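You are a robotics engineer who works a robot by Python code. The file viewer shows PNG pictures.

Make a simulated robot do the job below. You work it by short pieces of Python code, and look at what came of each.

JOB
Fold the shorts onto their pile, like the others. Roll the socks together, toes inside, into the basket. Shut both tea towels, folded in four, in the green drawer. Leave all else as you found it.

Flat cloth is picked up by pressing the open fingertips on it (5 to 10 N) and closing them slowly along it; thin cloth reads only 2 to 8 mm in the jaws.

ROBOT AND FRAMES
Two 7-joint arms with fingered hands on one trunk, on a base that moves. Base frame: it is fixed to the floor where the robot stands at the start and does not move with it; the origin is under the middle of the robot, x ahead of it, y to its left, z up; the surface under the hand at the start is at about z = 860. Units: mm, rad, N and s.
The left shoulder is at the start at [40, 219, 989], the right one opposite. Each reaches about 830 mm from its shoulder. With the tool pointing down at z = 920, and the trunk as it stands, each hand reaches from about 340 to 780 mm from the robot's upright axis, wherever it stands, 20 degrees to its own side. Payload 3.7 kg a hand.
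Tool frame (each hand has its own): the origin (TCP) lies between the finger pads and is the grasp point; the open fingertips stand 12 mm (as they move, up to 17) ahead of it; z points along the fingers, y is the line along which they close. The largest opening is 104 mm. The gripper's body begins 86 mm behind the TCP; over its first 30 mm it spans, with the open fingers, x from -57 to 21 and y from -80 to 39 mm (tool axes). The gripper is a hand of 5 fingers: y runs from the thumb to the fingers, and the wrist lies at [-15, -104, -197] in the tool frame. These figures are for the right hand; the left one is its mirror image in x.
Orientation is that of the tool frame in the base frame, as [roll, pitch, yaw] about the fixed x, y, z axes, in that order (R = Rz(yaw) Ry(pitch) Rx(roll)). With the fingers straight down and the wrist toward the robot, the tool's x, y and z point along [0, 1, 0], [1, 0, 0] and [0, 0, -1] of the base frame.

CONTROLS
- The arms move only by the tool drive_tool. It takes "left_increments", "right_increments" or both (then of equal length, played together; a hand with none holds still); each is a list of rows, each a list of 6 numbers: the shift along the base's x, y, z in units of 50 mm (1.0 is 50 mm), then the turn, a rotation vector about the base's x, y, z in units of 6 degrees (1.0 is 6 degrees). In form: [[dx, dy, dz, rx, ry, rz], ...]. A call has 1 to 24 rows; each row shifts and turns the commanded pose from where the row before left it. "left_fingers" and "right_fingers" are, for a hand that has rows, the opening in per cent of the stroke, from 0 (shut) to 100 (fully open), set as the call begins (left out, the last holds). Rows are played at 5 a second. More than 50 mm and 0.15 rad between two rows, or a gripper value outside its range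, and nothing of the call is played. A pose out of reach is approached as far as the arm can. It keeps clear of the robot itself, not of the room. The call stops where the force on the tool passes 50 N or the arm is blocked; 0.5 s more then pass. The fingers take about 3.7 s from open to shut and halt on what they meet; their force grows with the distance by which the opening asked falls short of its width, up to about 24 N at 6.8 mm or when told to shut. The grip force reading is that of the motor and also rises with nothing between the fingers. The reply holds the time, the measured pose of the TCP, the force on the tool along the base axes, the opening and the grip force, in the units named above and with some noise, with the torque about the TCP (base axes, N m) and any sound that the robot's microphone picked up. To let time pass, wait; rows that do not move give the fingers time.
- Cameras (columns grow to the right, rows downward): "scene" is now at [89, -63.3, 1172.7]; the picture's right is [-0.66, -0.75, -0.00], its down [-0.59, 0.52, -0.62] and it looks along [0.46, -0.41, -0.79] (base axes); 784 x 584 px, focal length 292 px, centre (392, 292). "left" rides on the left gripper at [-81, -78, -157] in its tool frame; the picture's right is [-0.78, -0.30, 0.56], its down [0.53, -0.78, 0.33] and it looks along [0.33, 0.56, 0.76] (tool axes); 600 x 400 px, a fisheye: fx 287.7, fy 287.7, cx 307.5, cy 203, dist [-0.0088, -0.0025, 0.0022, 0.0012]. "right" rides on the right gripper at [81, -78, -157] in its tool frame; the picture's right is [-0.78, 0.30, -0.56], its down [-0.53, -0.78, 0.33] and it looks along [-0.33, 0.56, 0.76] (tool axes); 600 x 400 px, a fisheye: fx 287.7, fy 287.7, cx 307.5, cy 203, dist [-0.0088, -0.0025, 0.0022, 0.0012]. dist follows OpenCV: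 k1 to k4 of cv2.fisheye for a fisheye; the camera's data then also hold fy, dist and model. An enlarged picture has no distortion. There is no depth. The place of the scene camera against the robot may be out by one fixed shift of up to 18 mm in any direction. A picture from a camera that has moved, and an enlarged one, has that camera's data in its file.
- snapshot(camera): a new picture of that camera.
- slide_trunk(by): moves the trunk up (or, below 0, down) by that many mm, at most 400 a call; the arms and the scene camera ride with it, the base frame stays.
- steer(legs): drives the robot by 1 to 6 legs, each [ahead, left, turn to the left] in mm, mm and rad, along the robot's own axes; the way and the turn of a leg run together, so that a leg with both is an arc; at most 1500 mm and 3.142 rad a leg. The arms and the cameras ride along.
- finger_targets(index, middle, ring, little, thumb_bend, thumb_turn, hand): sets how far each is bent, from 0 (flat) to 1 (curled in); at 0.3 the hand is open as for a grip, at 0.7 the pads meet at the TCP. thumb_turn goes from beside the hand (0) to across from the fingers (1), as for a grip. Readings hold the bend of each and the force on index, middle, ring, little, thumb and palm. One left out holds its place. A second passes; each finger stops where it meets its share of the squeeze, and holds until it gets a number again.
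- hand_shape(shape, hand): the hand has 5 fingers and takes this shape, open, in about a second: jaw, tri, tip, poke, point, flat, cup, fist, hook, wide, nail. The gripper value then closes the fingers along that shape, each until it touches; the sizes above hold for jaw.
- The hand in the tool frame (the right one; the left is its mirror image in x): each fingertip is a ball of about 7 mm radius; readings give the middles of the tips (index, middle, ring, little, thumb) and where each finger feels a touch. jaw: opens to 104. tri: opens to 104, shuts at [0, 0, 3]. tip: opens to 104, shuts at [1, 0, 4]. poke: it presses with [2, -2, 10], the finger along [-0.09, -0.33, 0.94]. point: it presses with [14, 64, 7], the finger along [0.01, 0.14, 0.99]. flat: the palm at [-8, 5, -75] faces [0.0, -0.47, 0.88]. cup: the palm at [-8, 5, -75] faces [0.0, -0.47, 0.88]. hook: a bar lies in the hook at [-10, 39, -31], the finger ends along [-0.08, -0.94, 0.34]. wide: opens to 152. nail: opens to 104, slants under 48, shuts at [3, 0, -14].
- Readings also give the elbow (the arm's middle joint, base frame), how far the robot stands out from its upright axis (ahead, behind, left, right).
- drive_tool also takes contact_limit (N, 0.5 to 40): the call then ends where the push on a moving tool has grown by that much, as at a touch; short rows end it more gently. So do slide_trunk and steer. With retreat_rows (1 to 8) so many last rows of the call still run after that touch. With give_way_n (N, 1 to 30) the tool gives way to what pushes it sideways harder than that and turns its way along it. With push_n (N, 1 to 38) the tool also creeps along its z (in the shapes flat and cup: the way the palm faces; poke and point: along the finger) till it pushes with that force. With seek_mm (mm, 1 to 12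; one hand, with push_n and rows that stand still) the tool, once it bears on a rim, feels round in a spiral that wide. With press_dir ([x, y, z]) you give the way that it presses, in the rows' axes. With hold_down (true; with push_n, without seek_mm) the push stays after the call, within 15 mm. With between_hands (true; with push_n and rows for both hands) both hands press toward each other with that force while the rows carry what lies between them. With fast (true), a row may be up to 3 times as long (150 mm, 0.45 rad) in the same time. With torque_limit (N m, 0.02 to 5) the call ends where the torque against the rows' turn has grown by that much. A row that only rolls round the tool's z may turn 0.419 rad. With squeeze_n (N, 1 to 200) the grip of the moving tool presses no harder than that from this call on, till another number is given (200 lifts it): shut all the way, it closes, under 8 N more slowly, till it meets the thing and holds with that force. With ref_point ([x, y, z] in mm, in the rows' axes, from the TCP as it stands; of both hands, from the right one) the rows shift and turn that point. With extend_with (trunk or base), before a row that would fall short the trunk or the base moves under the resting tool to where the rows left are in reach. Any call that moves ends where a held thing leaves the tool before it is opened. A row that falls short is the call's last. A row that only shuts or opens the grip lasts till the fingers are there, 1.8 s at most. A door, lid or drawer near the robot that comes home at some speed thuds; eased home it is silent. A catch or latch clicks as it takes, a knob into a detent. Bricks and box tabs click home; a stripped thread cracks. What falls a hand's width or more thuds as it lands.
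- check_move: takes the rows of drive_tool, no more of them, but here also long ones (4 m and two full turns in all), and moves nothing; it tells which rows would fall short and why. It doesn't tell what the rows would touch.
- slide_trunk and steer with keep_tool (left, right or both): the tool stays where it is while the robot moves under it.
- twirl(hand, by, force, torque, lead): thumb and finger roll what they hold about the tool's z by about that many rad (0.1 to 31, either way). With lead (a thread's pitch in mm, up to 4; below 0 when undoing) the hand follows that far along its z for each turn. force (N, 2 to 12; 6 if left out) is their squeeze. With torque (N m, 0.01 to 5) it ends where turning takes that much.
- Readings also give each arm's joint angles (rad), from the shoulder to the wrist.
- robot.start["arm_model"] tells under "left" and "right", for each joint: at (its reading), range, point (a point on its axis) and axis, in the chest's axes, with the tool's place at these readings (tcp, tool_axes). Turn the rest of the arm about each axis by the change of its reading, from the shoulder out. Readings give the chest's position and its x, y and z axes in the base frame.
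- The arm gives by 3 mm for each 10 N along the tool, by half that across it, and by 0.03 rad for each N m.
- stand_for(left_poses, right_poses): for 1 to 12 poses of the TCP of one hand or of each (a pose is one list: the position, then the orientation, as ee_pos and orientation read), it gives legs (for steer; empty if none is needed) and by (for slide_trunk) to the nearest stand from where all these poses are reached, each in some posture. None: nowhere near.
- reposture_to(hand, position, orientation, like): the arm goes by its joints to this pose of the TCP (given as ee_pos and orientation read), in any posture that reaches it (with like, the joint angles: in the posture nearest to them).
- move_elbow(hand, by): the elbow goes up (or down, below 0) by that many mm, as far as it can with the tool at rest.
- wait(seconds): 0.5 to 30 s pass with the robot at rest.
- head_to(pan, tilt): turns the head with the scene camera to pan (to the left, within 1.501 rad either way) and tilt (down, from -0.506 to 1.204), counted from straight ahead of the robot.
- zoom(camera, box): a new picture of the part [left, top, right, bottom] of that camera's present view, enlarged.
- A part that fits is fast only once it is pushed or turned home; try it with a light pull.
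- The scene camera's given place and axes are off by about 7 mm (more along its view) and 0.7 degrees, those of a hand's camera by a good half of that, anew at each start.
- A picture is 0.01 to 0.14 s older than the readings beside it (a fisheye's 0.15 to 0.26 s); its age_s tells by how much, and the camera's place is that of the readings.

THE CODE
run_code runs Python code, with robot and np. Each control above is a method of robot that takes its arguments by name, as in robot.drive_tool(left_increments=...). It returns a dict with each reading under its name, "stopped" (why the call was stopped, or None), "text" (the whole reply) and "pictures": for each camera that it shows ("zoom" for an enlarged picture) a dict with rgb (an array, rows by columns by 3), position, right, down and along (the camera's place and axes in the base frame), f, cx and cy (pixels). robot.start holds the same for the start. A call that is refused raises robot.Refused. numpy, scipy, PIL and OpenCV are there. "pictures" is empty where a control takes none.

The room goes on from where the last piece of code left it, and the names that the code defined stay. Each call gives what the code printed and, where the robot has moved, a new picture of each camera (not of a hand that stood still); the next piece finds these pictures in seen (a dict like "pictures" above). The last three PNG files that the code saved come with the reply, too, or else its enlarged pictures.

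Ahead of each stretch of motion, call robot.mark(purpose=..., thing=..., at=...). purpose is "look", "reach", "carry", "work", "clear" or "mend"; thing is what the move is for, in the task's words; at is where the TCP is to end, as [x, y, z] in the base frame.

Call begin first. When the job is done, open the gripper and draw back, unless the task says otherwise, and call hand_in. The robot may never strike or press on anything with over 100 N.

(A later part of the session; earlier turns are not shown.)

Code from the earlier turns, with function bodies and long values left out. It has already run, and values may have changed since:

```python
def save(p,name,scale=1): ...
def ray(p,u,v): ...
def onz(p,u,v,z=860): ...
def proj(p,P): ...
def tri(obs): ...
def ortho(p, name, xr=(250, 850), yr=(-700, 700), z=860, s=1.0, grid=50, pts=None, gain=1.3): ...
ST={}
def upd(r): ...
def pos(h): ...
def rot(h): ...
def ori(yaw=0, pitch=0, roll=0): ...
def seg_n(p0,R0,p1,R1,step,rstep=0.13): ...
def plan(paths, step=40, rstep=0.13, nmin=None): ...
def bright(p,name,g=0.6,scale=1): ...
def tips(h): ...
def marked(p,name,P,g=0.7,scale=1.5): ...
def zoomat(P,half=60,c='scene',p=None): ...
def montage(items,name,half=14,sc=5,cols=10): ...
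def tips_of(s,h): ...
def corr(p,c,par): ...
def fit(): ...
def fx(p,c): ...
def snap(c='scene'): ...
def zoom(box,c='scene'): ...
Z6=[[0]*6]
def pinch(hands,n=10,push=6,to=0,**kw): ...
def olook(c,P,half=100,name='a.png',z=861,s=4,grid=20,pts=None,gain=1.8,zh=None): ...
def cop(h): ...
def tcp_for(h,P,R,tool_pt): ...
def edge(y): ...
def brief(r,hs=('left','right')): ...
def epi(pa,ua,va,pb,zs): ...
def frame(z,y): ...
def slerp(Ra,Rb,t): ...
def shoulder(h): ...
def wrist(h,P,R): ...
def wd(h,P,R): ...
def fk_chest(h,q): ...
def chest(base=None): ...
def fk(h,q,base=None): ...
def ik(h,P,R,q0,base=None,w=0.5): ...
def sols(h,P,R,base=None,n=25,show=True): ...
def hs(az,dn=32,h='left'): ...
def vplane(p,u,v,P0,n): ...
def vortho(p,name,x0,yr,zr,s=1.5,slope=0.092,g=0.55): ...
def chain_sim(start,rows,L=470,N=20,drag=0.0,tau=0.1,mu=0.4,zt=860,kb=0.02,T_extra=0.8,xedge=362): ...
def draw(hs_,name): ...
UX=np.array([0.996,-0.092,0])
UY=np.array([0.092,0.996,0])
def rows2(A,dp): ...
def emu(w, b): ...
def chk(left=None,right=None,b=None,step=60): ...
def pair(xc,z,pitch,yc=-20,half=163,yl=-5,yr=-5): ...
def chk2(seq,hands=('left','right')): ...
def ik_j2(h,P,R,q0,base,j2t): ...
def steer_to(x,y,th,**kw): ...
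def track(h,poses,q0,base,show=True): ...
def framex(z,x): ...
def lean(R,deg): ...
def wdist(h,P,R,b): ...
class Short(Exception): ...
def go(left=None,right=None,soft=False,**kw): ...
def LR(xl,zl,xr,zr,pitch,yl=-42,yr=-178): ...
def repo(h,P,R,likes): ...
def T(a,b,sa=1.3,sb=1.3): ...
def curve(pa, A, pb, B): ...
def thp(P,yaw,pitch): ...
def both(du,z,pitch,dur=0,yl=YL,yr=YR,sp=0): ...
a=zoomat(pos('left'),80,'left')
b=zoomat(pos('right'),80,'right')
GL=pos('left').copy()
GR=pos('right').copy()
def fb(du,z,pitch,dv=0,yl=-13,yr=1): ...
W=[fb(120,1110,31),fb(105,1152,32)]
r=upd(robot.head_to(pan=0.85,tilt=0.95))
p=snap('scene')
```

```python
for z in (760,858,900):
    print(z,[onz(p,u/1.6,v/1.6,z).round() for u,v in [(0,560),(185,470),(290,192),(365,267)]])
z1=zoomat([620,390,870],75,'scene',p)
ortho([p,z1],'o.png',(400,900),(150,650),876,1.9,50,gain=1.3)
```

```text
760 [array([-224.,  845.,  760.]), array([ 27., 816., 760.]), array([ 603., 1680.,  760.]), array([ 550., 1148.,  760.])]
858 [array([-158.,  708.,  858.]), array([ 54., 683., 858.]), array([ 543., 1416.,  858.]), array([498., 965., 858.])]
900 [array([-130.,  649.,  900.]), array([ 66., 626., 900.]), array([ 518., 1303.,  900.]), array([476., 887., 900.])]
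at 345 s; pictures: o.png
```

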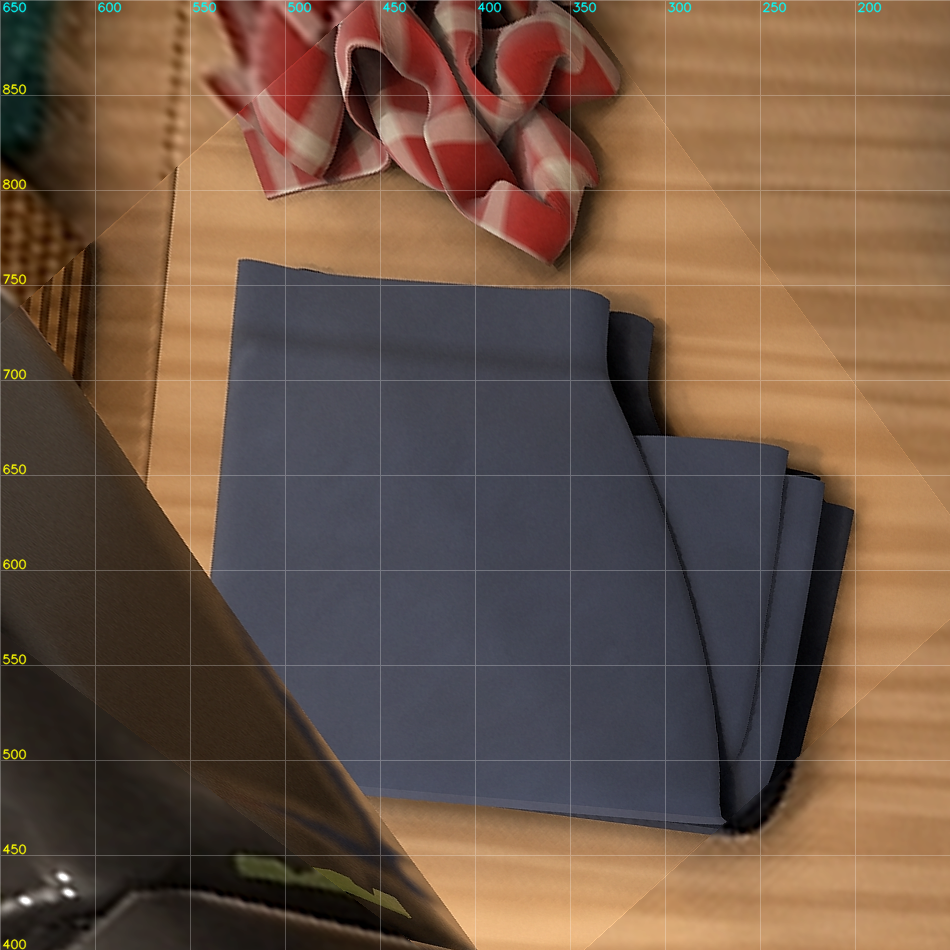

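```python
FL=np.array([533,508.]); DLR=(GR-GL)[:2]
def lay(du,h,pitch,yl=-13,yr=1,dv=0):
    d=(UX*du+UY*dv)[:2]
    return (np.r_[FL+d,878+h],ori(yl,pitch)),(np.r_[FL+DLR+d,878+h],ori(yr,pitch))
LW=[lay(222,262,30),lay(222,236,30),lay(185,205,30),lay(130,152,30),lay(65,85,30),lay(20,40,28),lay(0,18,25)]
for b in [(115,265,0.05),(100,265,0.05),(100,265,0.15),(80,265,0.1)]:
    print([ (wd('left',*emu(w[0],b)),wd('right',*emu(w[1],b))) for w in LW])
    chk([w[0] for w in LW],[w[1] for w in LW],b)
```

```text
[(432, 440), (431, 438), (395, 409), (349, 375), (312, 353), (299, 350), (297, 352)]
(115, 265, 0.05) every row is in reach
[(447, 453), (446, 451), (410, 422), (363, 386), (325, 363), (311, 358), (308, 359)]
(100, 265, 0.05) every row is in reach
[(469, 431), (468, 429), (432, 400), (384, 366), (344, 345), (328, 343), (324, 344)]
(100, 265, 0.15) every row is in reach
[(478, 459), (476, 458), (440, 428), (393, 392), (352, 367), (335, 361), (331, 362)]
(80, 265, 0.1) every row is in reach
at 345 s; pictures: scene
```

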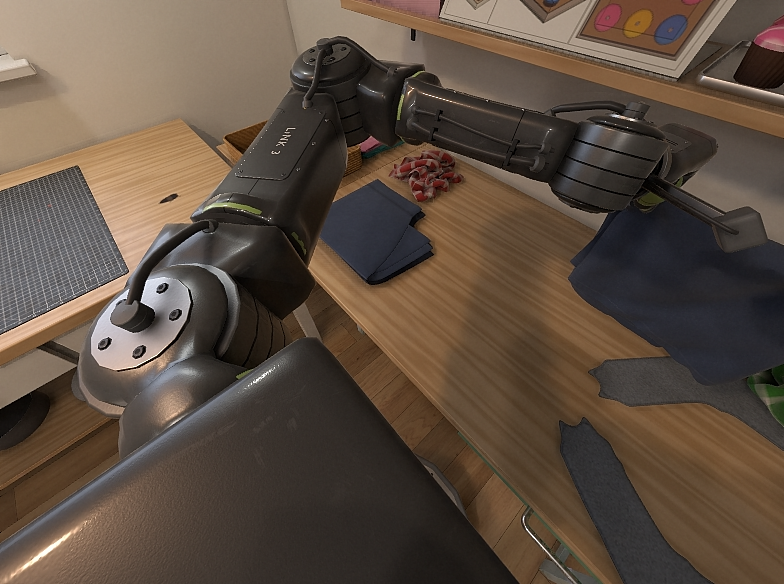

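```python
robot.mark(purpose='carry',thing='shorts to their pile',at=LW[0][0][0].round().tolist())
r=steer_to(100,262,0.1)
if not r['stopped']:
    upd(robot.head_to(pan=0.22,tilt=0.9))
    r=go(left=[LW[0][0]],right=[LW[0][1]],step=14)
    p=snap('scene'); bright(p,'a.png',0.7,1.6)
```

```text
base [101.5, 263.8, 0.099] None
t 352.9 stopped: None
  left [753.0, 488.2, 1139.6] y [ 0.84 -0.19  0.5 ] z [ 0.49 -0.11 -0.87] F [0.5, -0.6, -0.8] w 3.3 gf 24.1 ff [0.1, 0.0, 0.0, 0.0, 0.0, 0.0] elb [331.0, 718.0, 1253.2]
  right [731.2, 293.8, 1140.5] y [0.86 0.02 0.5 ] z [ 0.5   0.01 -0.87] F [-0.2, 0.4, -0.9] w 0.0 gf 24.4 ff [0.0, 0.1, 0.1, 0.1, 0.0, 0.0] elb [473.8, -0.9, 1182.9]
  >> stops so far: 4, the hardest at 55 N
at 353 s; pictures: scene, right, left, a.png
```

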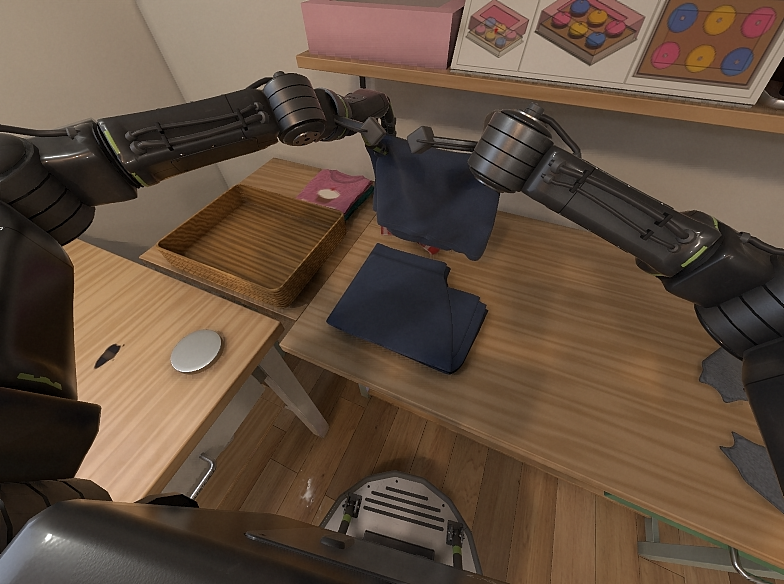

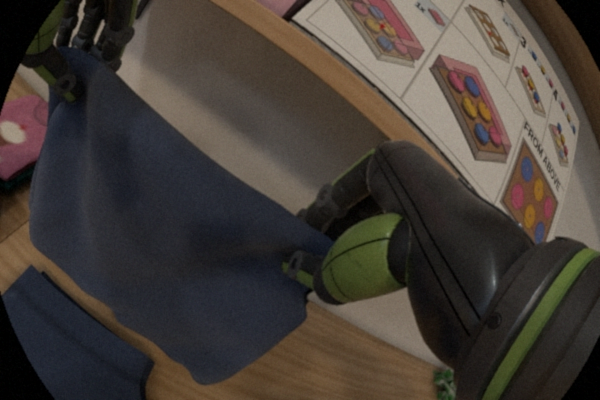

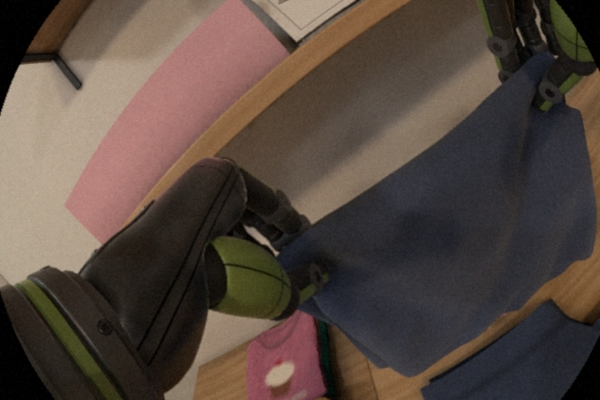

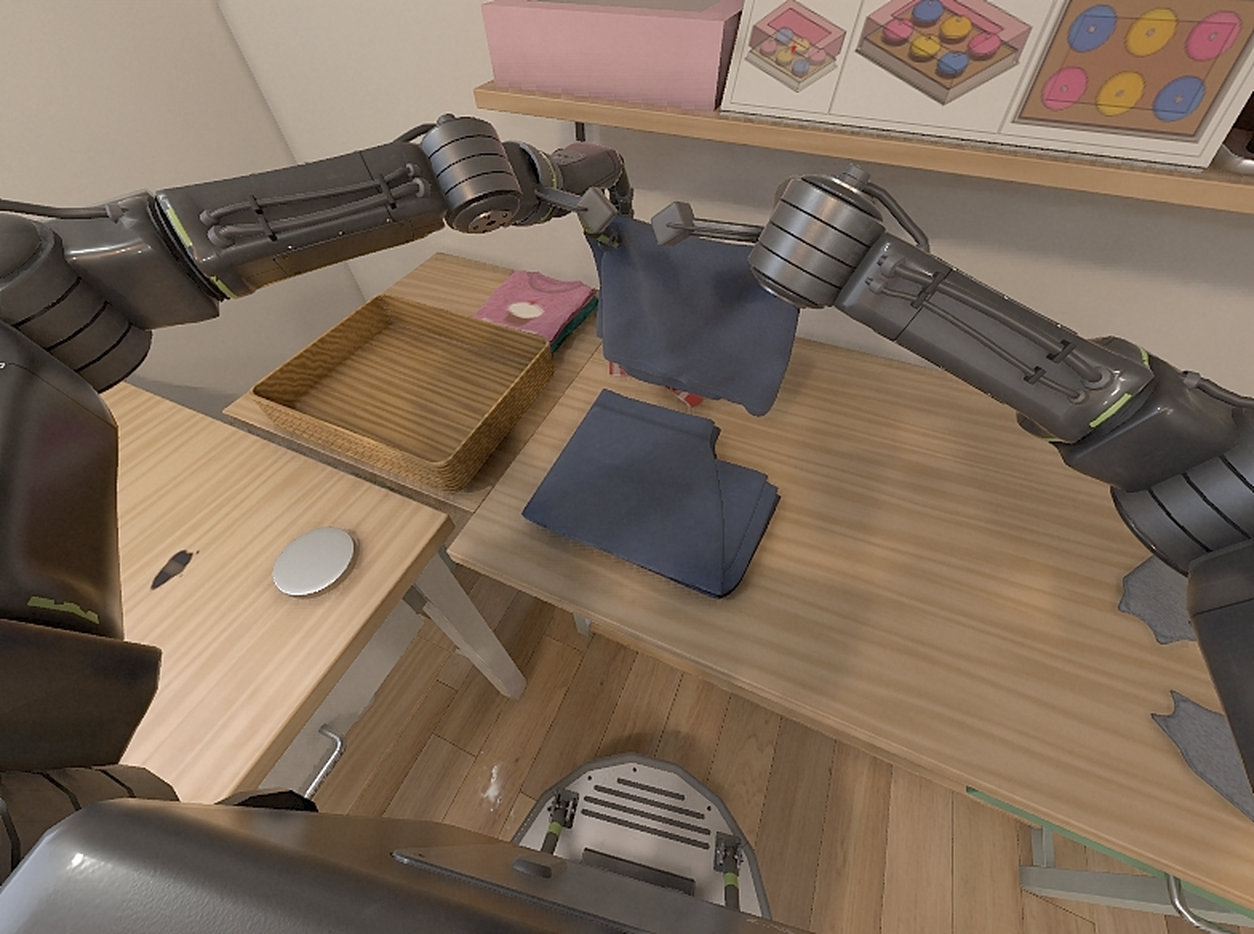

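```python
SB1=p
zz=zoomat([700,400,900],110,'scene',p); bright(zz,'a.png',0.55,1.3)
a=snap('left'); b=snap('right')
bright(a,'b.png',0.5,1.8); bright(b,'c.png',0.5,1.8)
```

```text
at 354 s; pictures: a.png, b.png, c.png
```

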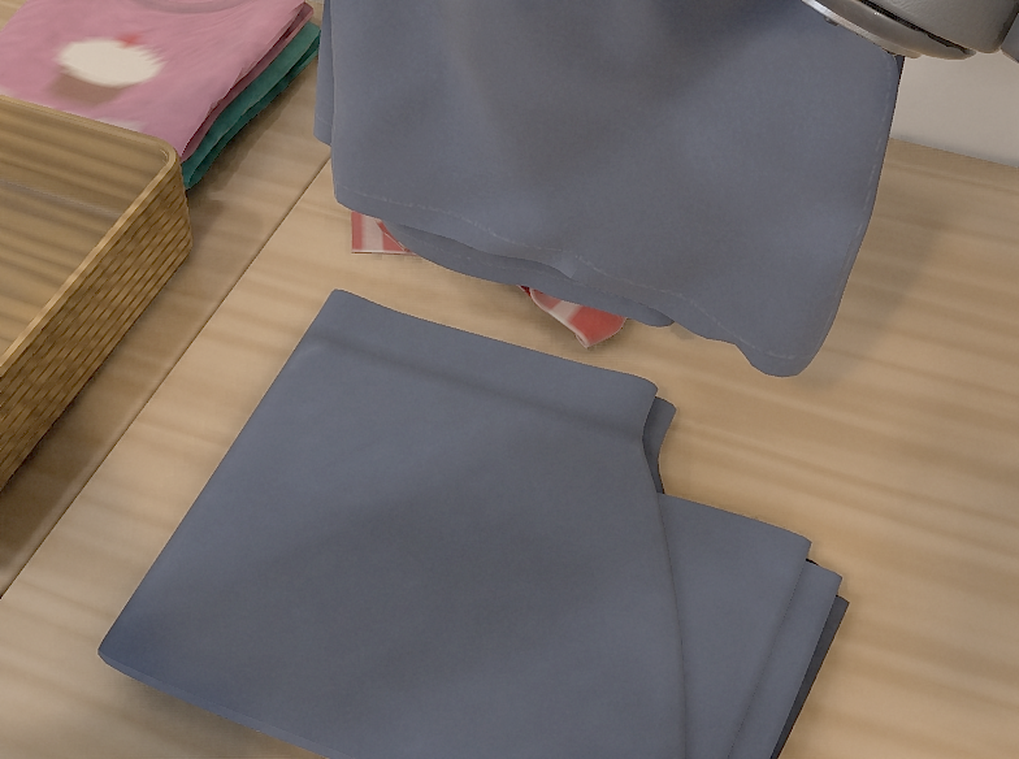

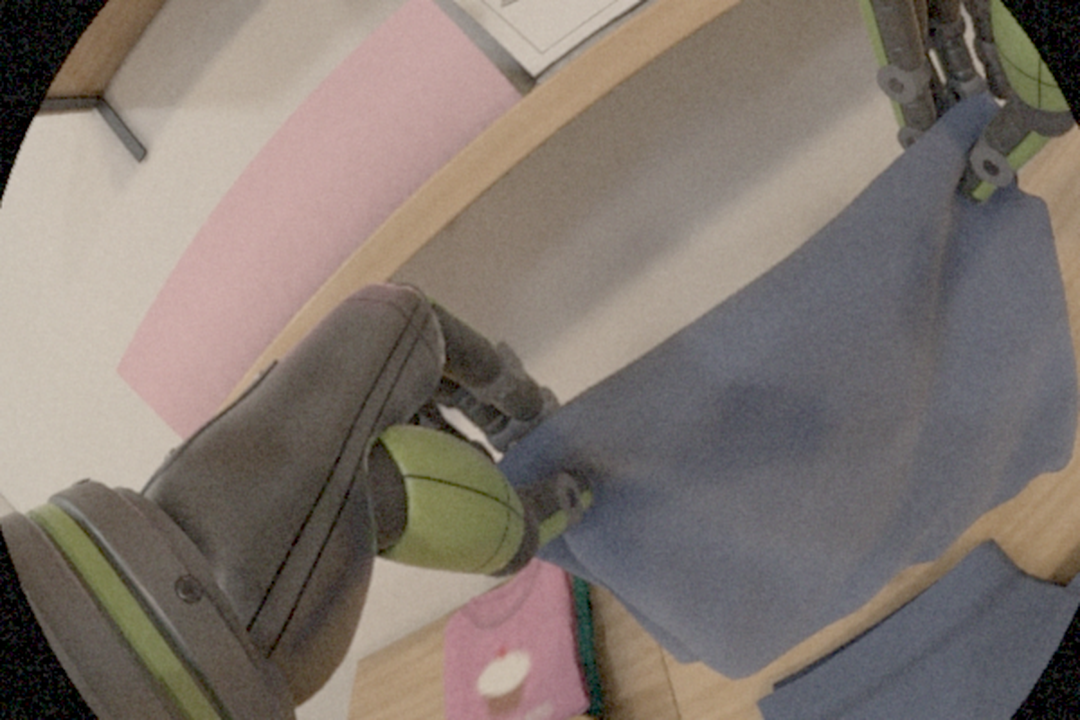

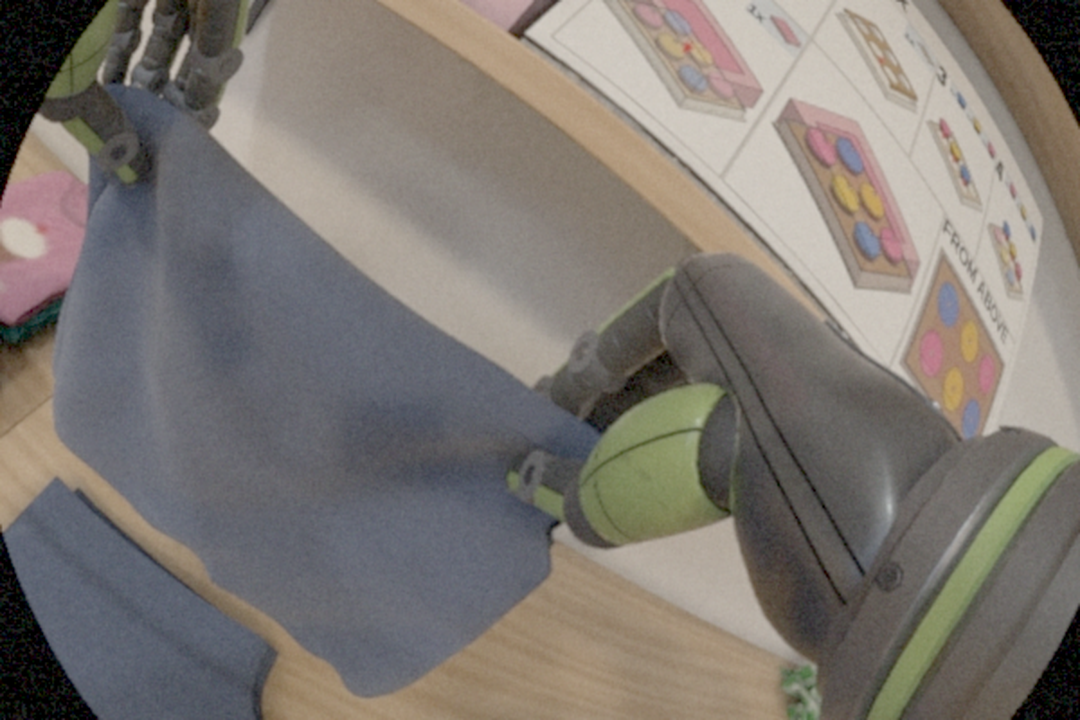

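```python
Z=lambda u,v:(zz,u/1.3,v/1.3); A=lambda u,v:(a,u/1.8,v/1.8); B=lambda u,v:(b,u/1.8,v/1.8)
print('pile far-left',tri([Z(337,290),A(758,700),B(58,478)]))
print('pile waist right',tri([Z(657,385),A(992,540),B(277,652)]))
print('hem left',tri([Z(340,203),A(738,678),B(56,435)]))
print('hem right',tri([Z(785,375),A(1060,470),B(368,696)]))
print('waist left',tri([Z(316,138),A(682,662)]))
for z in (900,910,920,930): print(z,onz(zz,670/1.3,325/1.3,z).round(),onz(zz,470/1.3,275/1.3,z).round(),onz(zz,316/1.3,138/1.3,z).round())
print([onz(SB1,u/1.6,v/1.6,880).round() for u,v in [(523,516),(603,391),(716,427),(722,596),(768,474)]])
```

```text
pile far-left (array([750.4, 515. , 885.7]), array([0.9, 1.9, 1.7]))
pile waist right (array([726.5, 324.9, 892.7]), array([2. , 2. , 3.9]))
hem left (array([737.7, 504.1, 959.4]), array([1. , 1.4, 2.2]))
hem right (array([709.4, 268.8, 930.7]), array([4.3, 6.4, 4. ]))
waist left (array([755.3, 523.4, 984.2]), array([0.9, 0.9]))
900 [765. 329. 900.] [771. 442. 900.] [861. 567. 900.]
910 [754. 328. 910.] [760. 439. 910.] [849. 562. 910.]
920 [744. 327. 920.] [749. 437. 920.] [836. 557. 920.]
930 [733. 327. 930.] [738. 434. 930.] [824. 551. 930.]
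[array([491., 536., 880.]), array([752., 518., 880.]), array([729., 324., 880.]), array([463., 262., 880.]), array([661., 235., 880.])]
at 354 s; pictures: none, as the robot has not moved
```

```python
FL=np.array([527,500.])
def lay(du,h,pitch,yl=-13,yr=1,dv=0):
    d=(UX*du+UY*dv)[:2]
    return (np.r_[FL+d,885+h],ori(yl,pitch)),(np.r_[FL+DLR+d,885+h],ori(yr,pitch))
LW=[lay(220,226,30),lay(190,204,30),lay(152,170,30),lay(108,130,31)]
robot.mark(purpose='carry',thing='shorts onto their pile',at=[527,500,912])
r=go(left=[w[0] for w in LW],right=[w[1] for w in LW],step=11)
p=snap('scene'); zz=zoomat([650,400,900],130,'scene',p); bright(zz,'a.png',0.55,1.3)
```

```text
t 358.6 stopped: None
  left [634.0, 489.8, 1015.3] y [ 0.84 -0.2   0.51] z [ 0.5  -0.11 -0.86] F [0.4, -0.6, -0.2] w 3.3 gf 23.3 ff [0.0, 0.1, 0.1, 0.1, 0.0, 0.0] elb [259.1, 766.0, 1176.2]
  right [611.8, 296.6, 1015.2] y [0.86 0.01 0.51] z [ 0.51  0.01 -0.86] F [0.0, 0.3, -0.6] w 0.0 gf 23.5 ff [0.1, 0.1, 0.1, 0.0, 0.1, 0.0] elb [451.1, -13.0, 1102.2]
  >> stops so far: 4, the hardest at 55 N
at 359 s; pictures: scene, right, left, a.png
```

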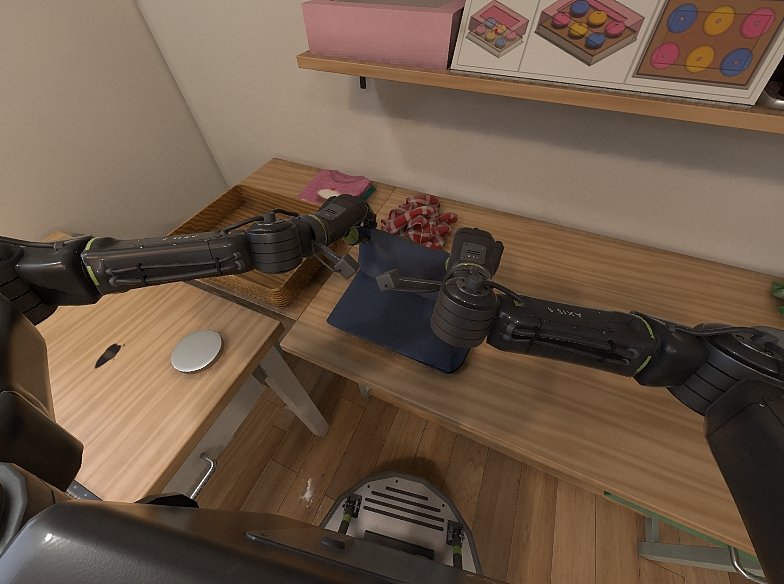

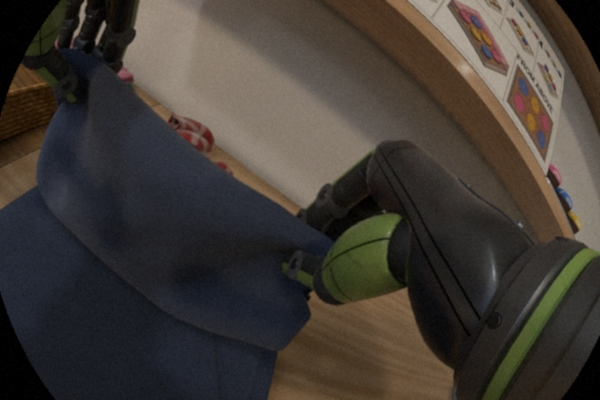

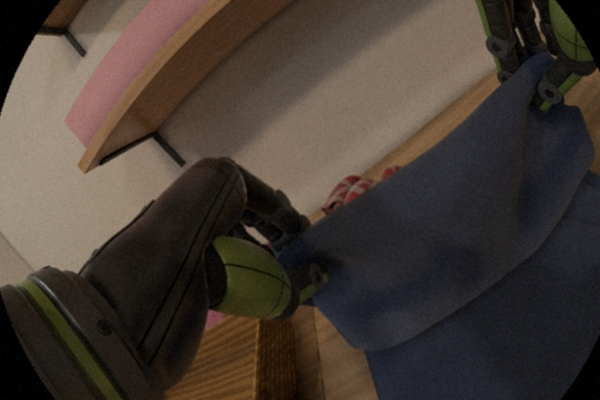

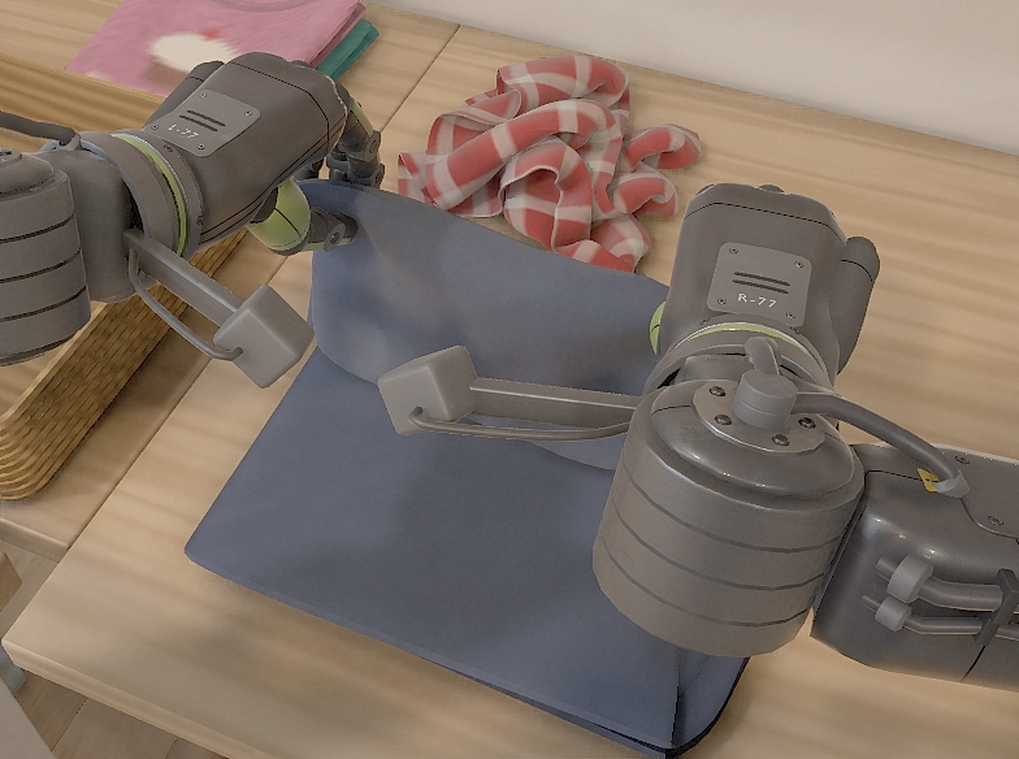

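```python
LW=[lay(58,85,32),lay(20,48,34),lay(2,30,35)]
r=go(left=[w[0] for w in LW],right=[w[1] for w in LW],step=11)
p=snap('scene'); zz=zoomat([620,400,900],130,'scene',p); bright(zz,'a.png',0.55,1.3)
ortho([p,zz],'o.png',(400,900),(150,650),892,1.7,50,gain=1.3)
```

```text
t 362.8 stopped: None
  left [529.9, 500.5, 915.0] y [ 0.8  -0.18  0.58] z [ 0.56 -0.13 -0.82] F [0.6, -0.7, 1.1] w 3.3 gf 24.3 ff [0.0, 0.1, 0.0, 0.0, 0.1, 0.1] elb [185.9, 781.9, 1131.1]
  right [506.7, 306.8, 915.3] y [0.82 0.01 0.57] z [ 0.57  0.02 -0.82] F [1.2, 0.2, 0.4] w 0.0 gf 23.7 ff [0.1, 0.1, 0.0, 0.1, 0.0, 0.0] elb [412.2, 10.9, 1026.0]
  >> stops so far: 4, the hardest at 55 N
at 363 s; pictures: scene, right, left, a.png, o.png
```

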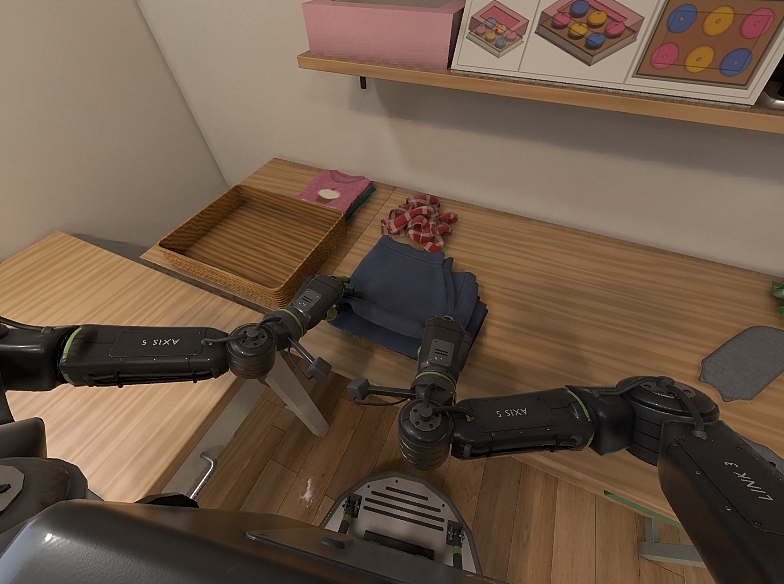

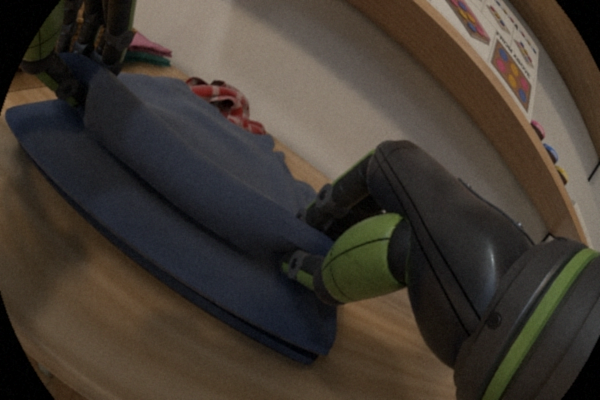

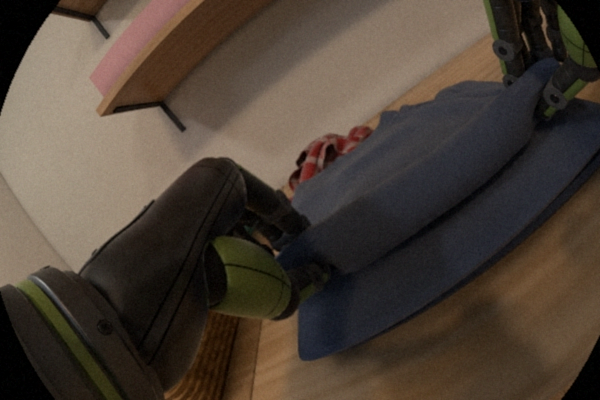

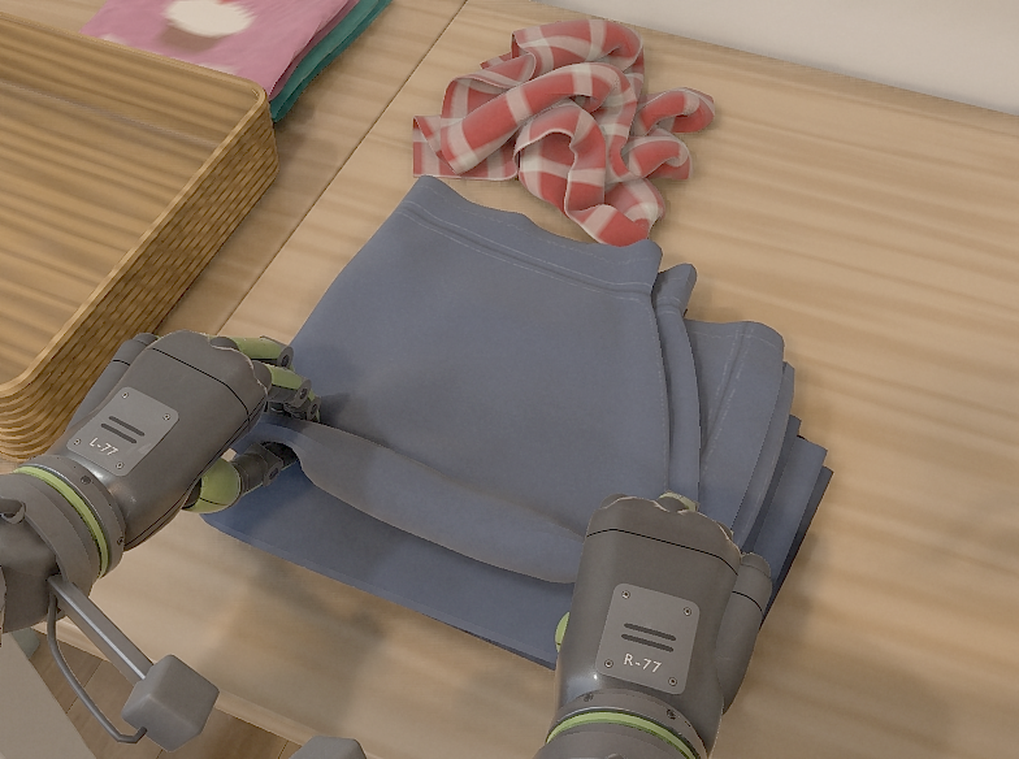

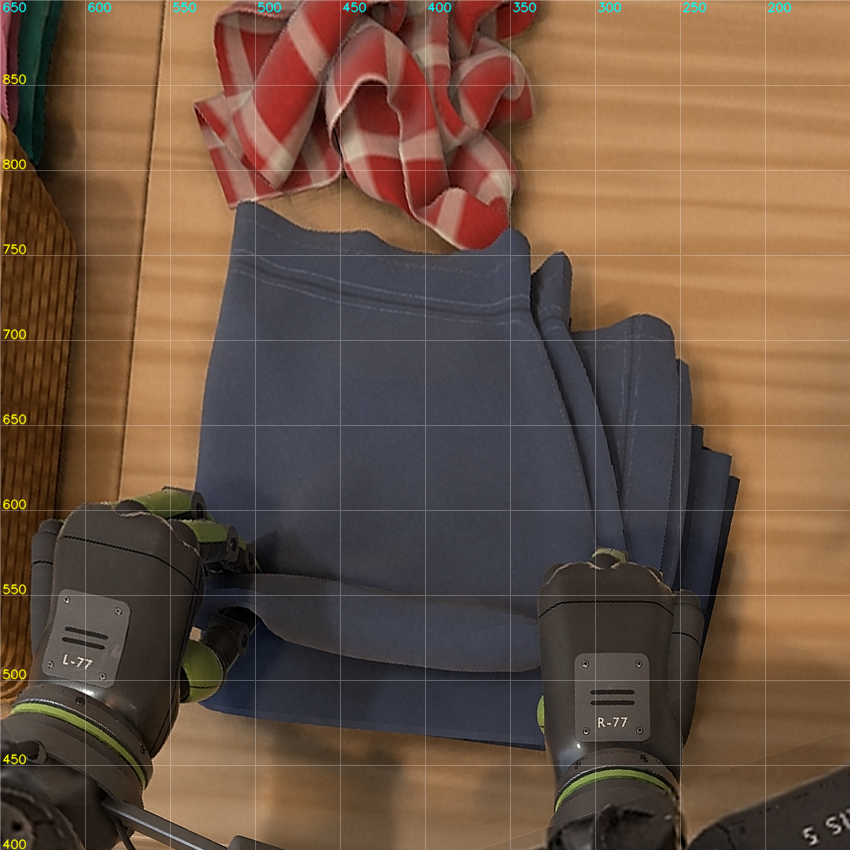

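```python
w=lay(-18,31,35,dv=-5)
r=go(left=[w[0]],right=[w[1]],step=6)
p=snap('scene'); zz=zoomat([620,400,900],130,'scene',p)
ortho([p,zz],'o.png',(400,900),(150,650),895,1.7,50,gain=1.3)
```

```text
t 364.2 stopped: None
  left [509.2, 496.5, 915.2] y [ 0.8  -0.19  0.57] z [ 0.56 -0.13 -0.82] F [1.1, -0.4, 0.6] w 3.3 gf 24.0 ff [0.0, 0.0, 0.0, 0.0, 0.0, 0.0] elb [177.0, 785.1, 1133.9]
  right [486.6, 303.7, 915.7] y [0.82 0.01 0.57] z [ 0.57  0.01 -0.82] F [1.2, 0.3, 0.2] w 0.0 gf 23.5 ff [0.0, 0.1, 0.0, 0.1, 0.0, 0.1] elb [388.1, 9.1, 999.0]
  >> stops so far: 4, the hardest at 55 N
at 364 s; pictures: scene, right, left, o.png
```

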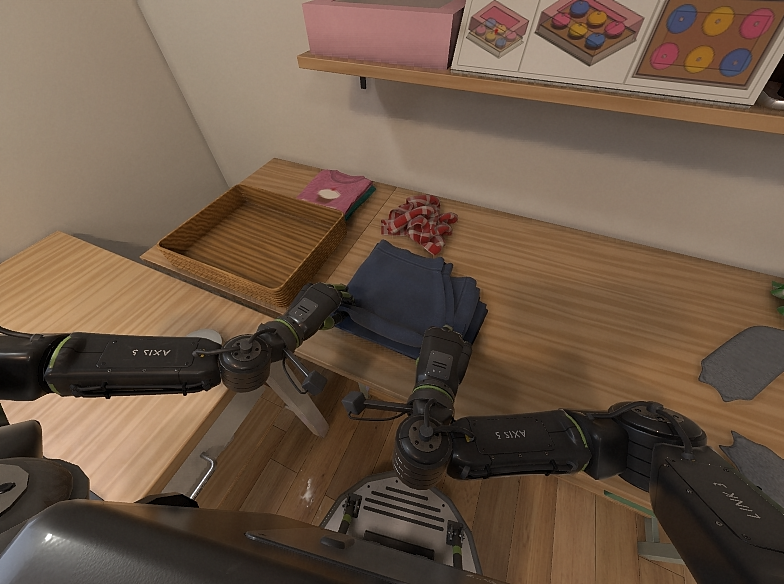

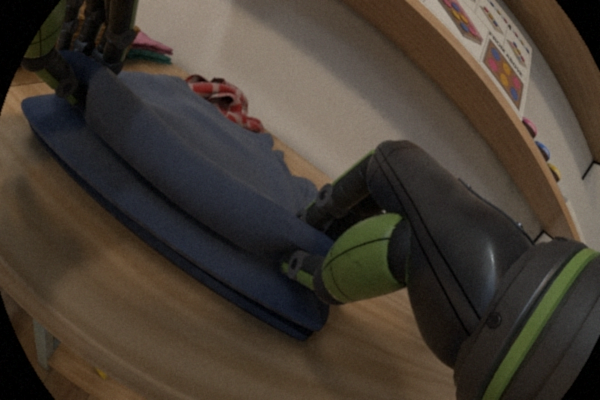

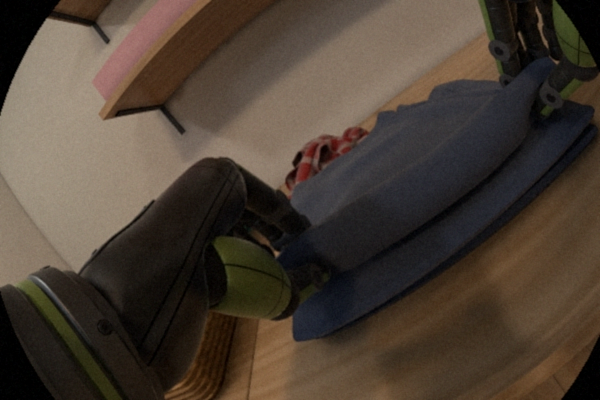

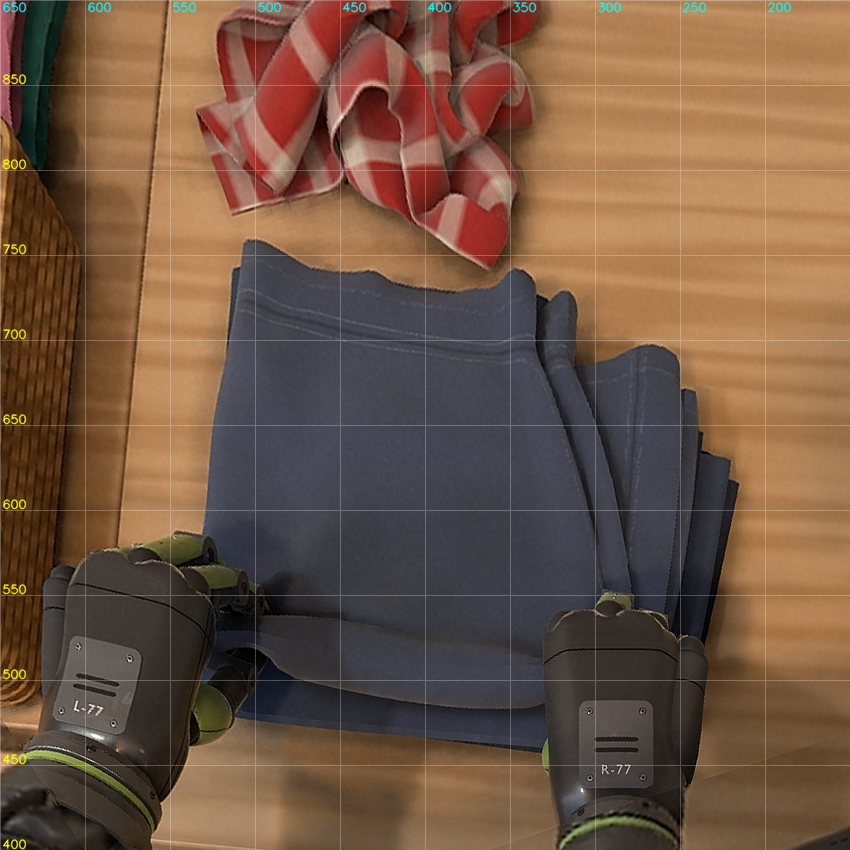

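```python
robot.mark(purpose='clear',thing='shorts',at=[470,500,990])
w0=lay(-20,36,33,dv=-5); w1=lay(-50,42,26,dv=-5); w2=lay(-60,70,20,dv=-5); w3=lay(-50,120,18,dv=-5)
r=go(left=[w0[0]],right=[w0[1]],nmin=7,lf=48,rf=48)
r=go(left=[w1[0],w2[0],w3[0]],right=[w1[1],w2[1],w3[1]],step=16)
p=snap('scene'); zz=zoomat([620,400,900],130,'scene',p)
ortho([p,zz],'o.png',(400,900),(150,650),895,1.7,50,gain=1.3)
```

```text
t 366.1 stopped: None
  left [505.4, 497.0, 921.2] y [ 0.81 -0.19  0.55] z [ 0.54 -0.12 -0.83] F [0.6, -0.3, 0.8] w 50.2 gf 0.0 ff [0.0, 0.0, 0.0, 0.0, 0.0, 0.1] elb [175.2, 786.1, 1139.1]
  right [484.4, 303.2, 920.6] y [0.84 0.01 0.55] z [ 0.55  0.01 -0.84] F [0.2, 0.2, 0.1] w 49.7 gf 0.1 ff [0.0, 0.0, 0.1, 0.1, 0.1, 0.0] elb [347.9, 3.2, 964.7]
  >> stops so far: 4, the hardest at 55 N
Traceback (most recent call last):
  File "code131", line 4, in <module>
    r=go(left=[w1[0],w2[0],w3[0]],right=[w1[1],w2[1],w3[1]],step=16)
  File "code82", line 11, in go
    raise Short('not moved: '+' | '.join(l for l in c['text'].split('\n') if 'fingertips' not in l))
Short: not moved: left hand would fall short: row 6, 8 (row 6: joint 4 at its end (1 is at the shoulder); short by 7.0 mm and 0.0 rad; the last pose is in reach with the trunk moved by -150.0 mm; with extend_with the robot looks for a place from which the rows are in reach)
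at 366 s; pictures: scene, right, left
```

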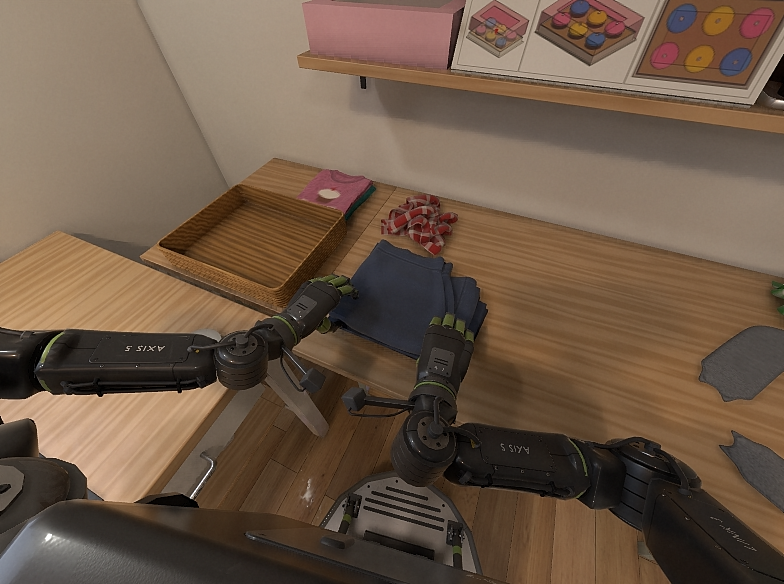

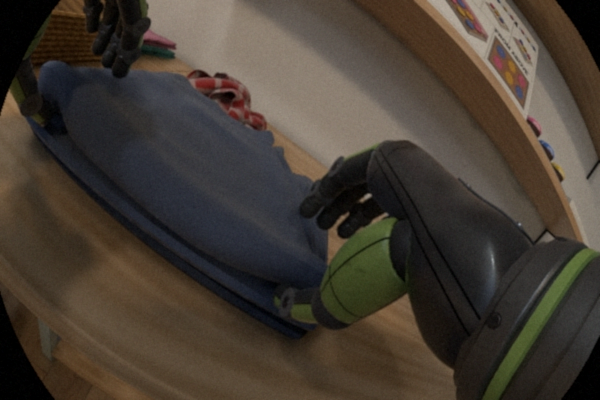

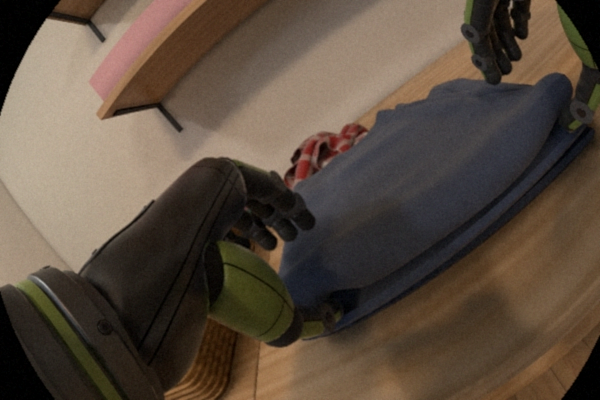

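```python
w1=lay(-42,47,25,dv=-5); w2=lay(-42,72,12,dv=-5); w3=lay(-20,105,3,dv=-5)
print([(wd('left',*w[0]),wd('right',*w[1])) for w in (w1,w2,w3)])
r=go(left=[w1[0],w2[0],w3[0]],right=[w1[1],w2[1],w3[1]],step=16)
p=snap('scene'); zz=zoomat([620,400,900],130,'scene',p)
ortho([p,zz],'o.png',(400,900),(150,650),895,1.7,50,gain=1.3)
```

```text
[(256, 307), (254, 299), (286, 317)]
Traceback (most recent call last):
  File "code132", line 3, in <module>
    r=go(left=[w1[0],w2[0],w3[0]],right=[w1[1],w2[1],w3[1]],step=16)
  File "code82", line 11, in go
    raise Short('not moved: '+' | '.join(l for l in c['text'].split('\n') if 'fingertips' not in l))
Short: not moved: right hand would fall short: row 6, 7 (row 6: the arm would meet the robot's body; short by 7.0 mm and 0.035 rad; another posture of the arm reaches the last pose; with extend_with the robot looks for a place from which the rows are in reach)
at 366 s; pictures: scene
```

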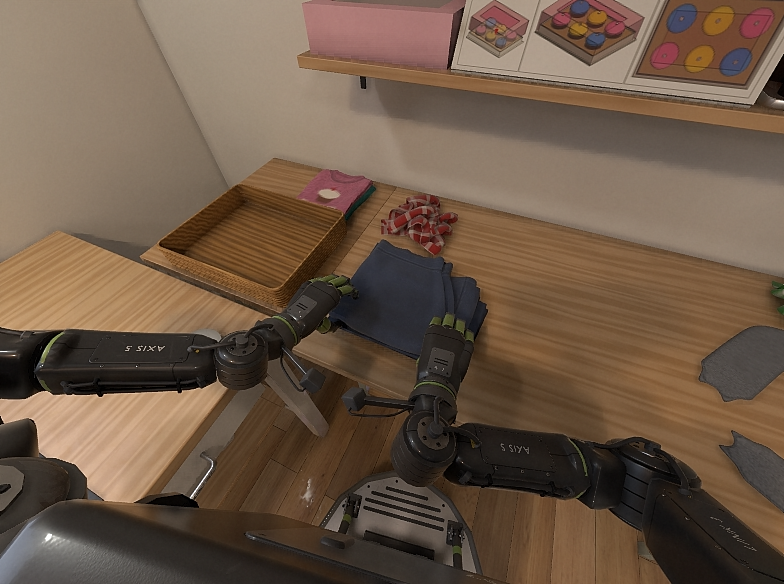

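```python
r=upd(robot.move_elbow(hand='right',by=130)); brief(r,('right',))
R2_=(np.array([470,275,962.]),ori(5,16)); R3_=(np.array([520,170,1000.]),ori(10,12))
r=go(left=[w1[0],w2[0],w3[0]],right=[w1[1],R2_,R3_],step=22)
p=snap('scene'); zz=zoomat([620,400,900],130,'scene',p)
ortho([p,zz],'o.png',(400,900),(150,650),895,1.7,50,gain=1.3)
```

```text
t 367.0 stopped: None
  right [484.4, 303.2, 921.0] y [0.84 0.01 0.55] z [ 0.55  0.01 -0.84] F [-0.1, -0.3, 0.3] w 49.7 gf 0.1 ff [0.0, 0.0, 0.0, 0.0, 0.0, 0.0] elb [397.1, 11.8, 1008.1]
  >> right hand out of reach, approached as far as the arm can: row 1
  >> stops so far: 4, the hardest at 55 N
t 370.2 stopped: None
  left [506.7, 496.9, 989.7] y [ 0.97 -0.22  0.05] z [ 0.04 -0.01 -1.  ] F [0.1, 0.1, -0.3] w 50.2 gf 0.1 ff [0.0, 0.1, 0.0, 0.0, 0.0, 0.0] elb [233.9, 778.9, 1194.9]
  right [520.3, 170.6, 999.3] y [0.96 0.17 0.21] z [ 0.21  0.04 -0.98] F [-0.1, 0.1, 0.4] w 49.7 gf 0.2 ff [0.1, 0.0, 0.0, 0.1, 0.0, 0.0] elb [349.1, -127.0, 1031.8]
  >> stops so far: 4, the hardest at 55 N
at 370 s; pictures: scene, right, left, o.png
```

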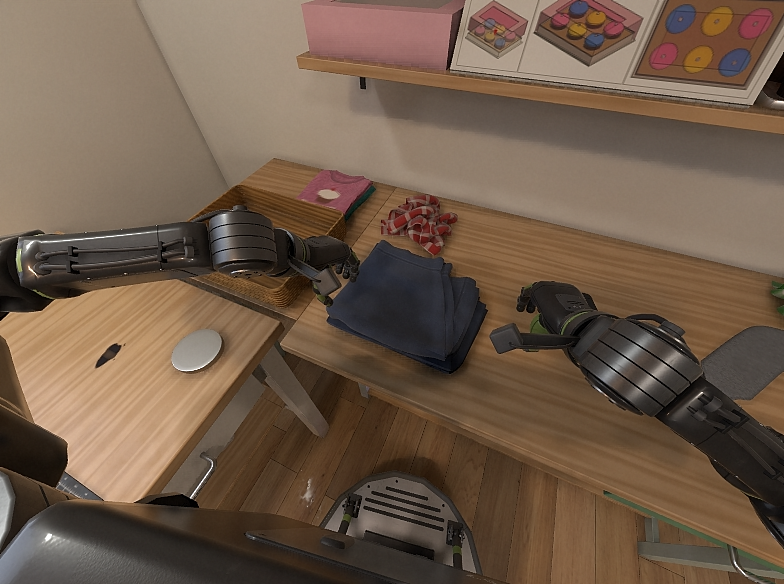

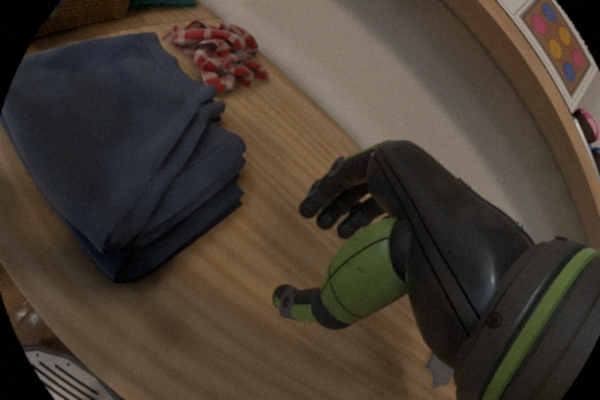

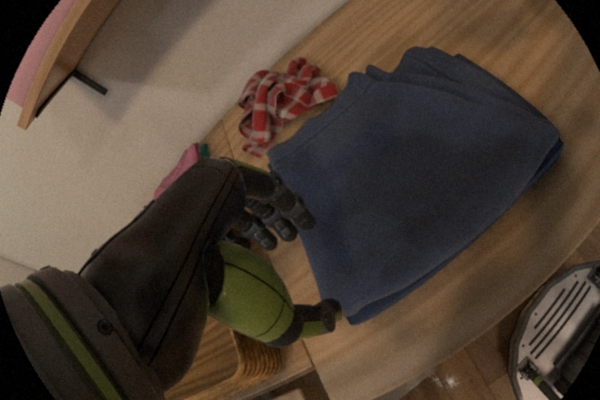

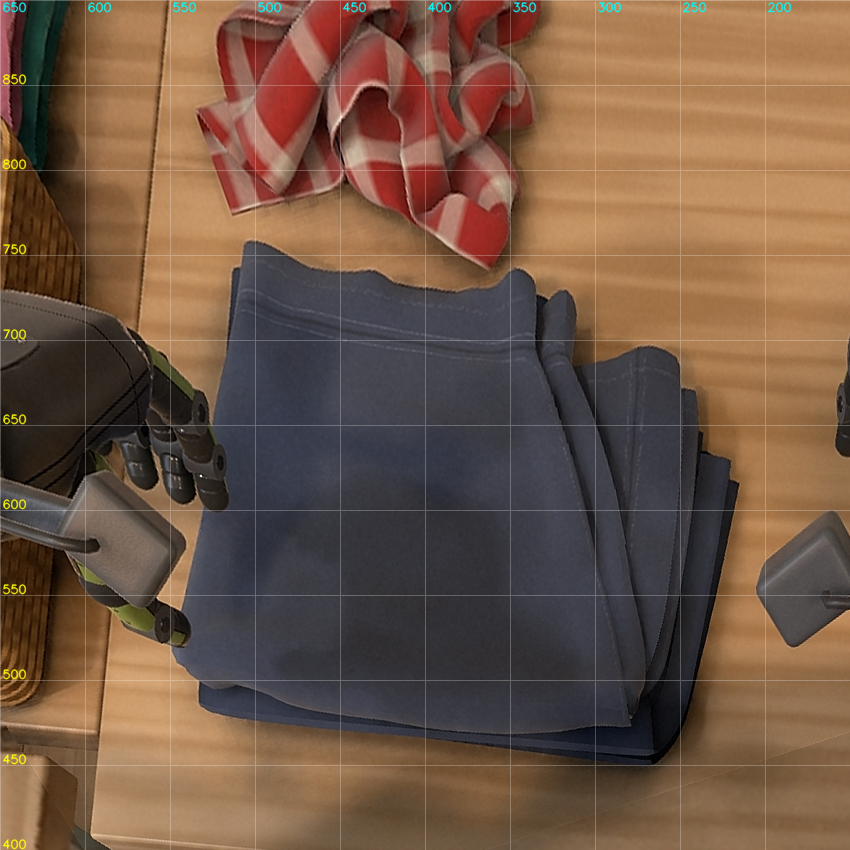

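```python
SB2=p
b=zoomat([560,330,890],120,'right'); bright(b,'a.png',0.5,1.5)
ortho(SB1,'b.png',(300,1100),(450,1250),900,1.1,50,gain=1.2)
ortho(SB2,'c.png',(250,1000),(-700,100),860,1.1,50,gain=1.4)
```

```text
at 370 s; pictures: a.png, b.png, c.png
```

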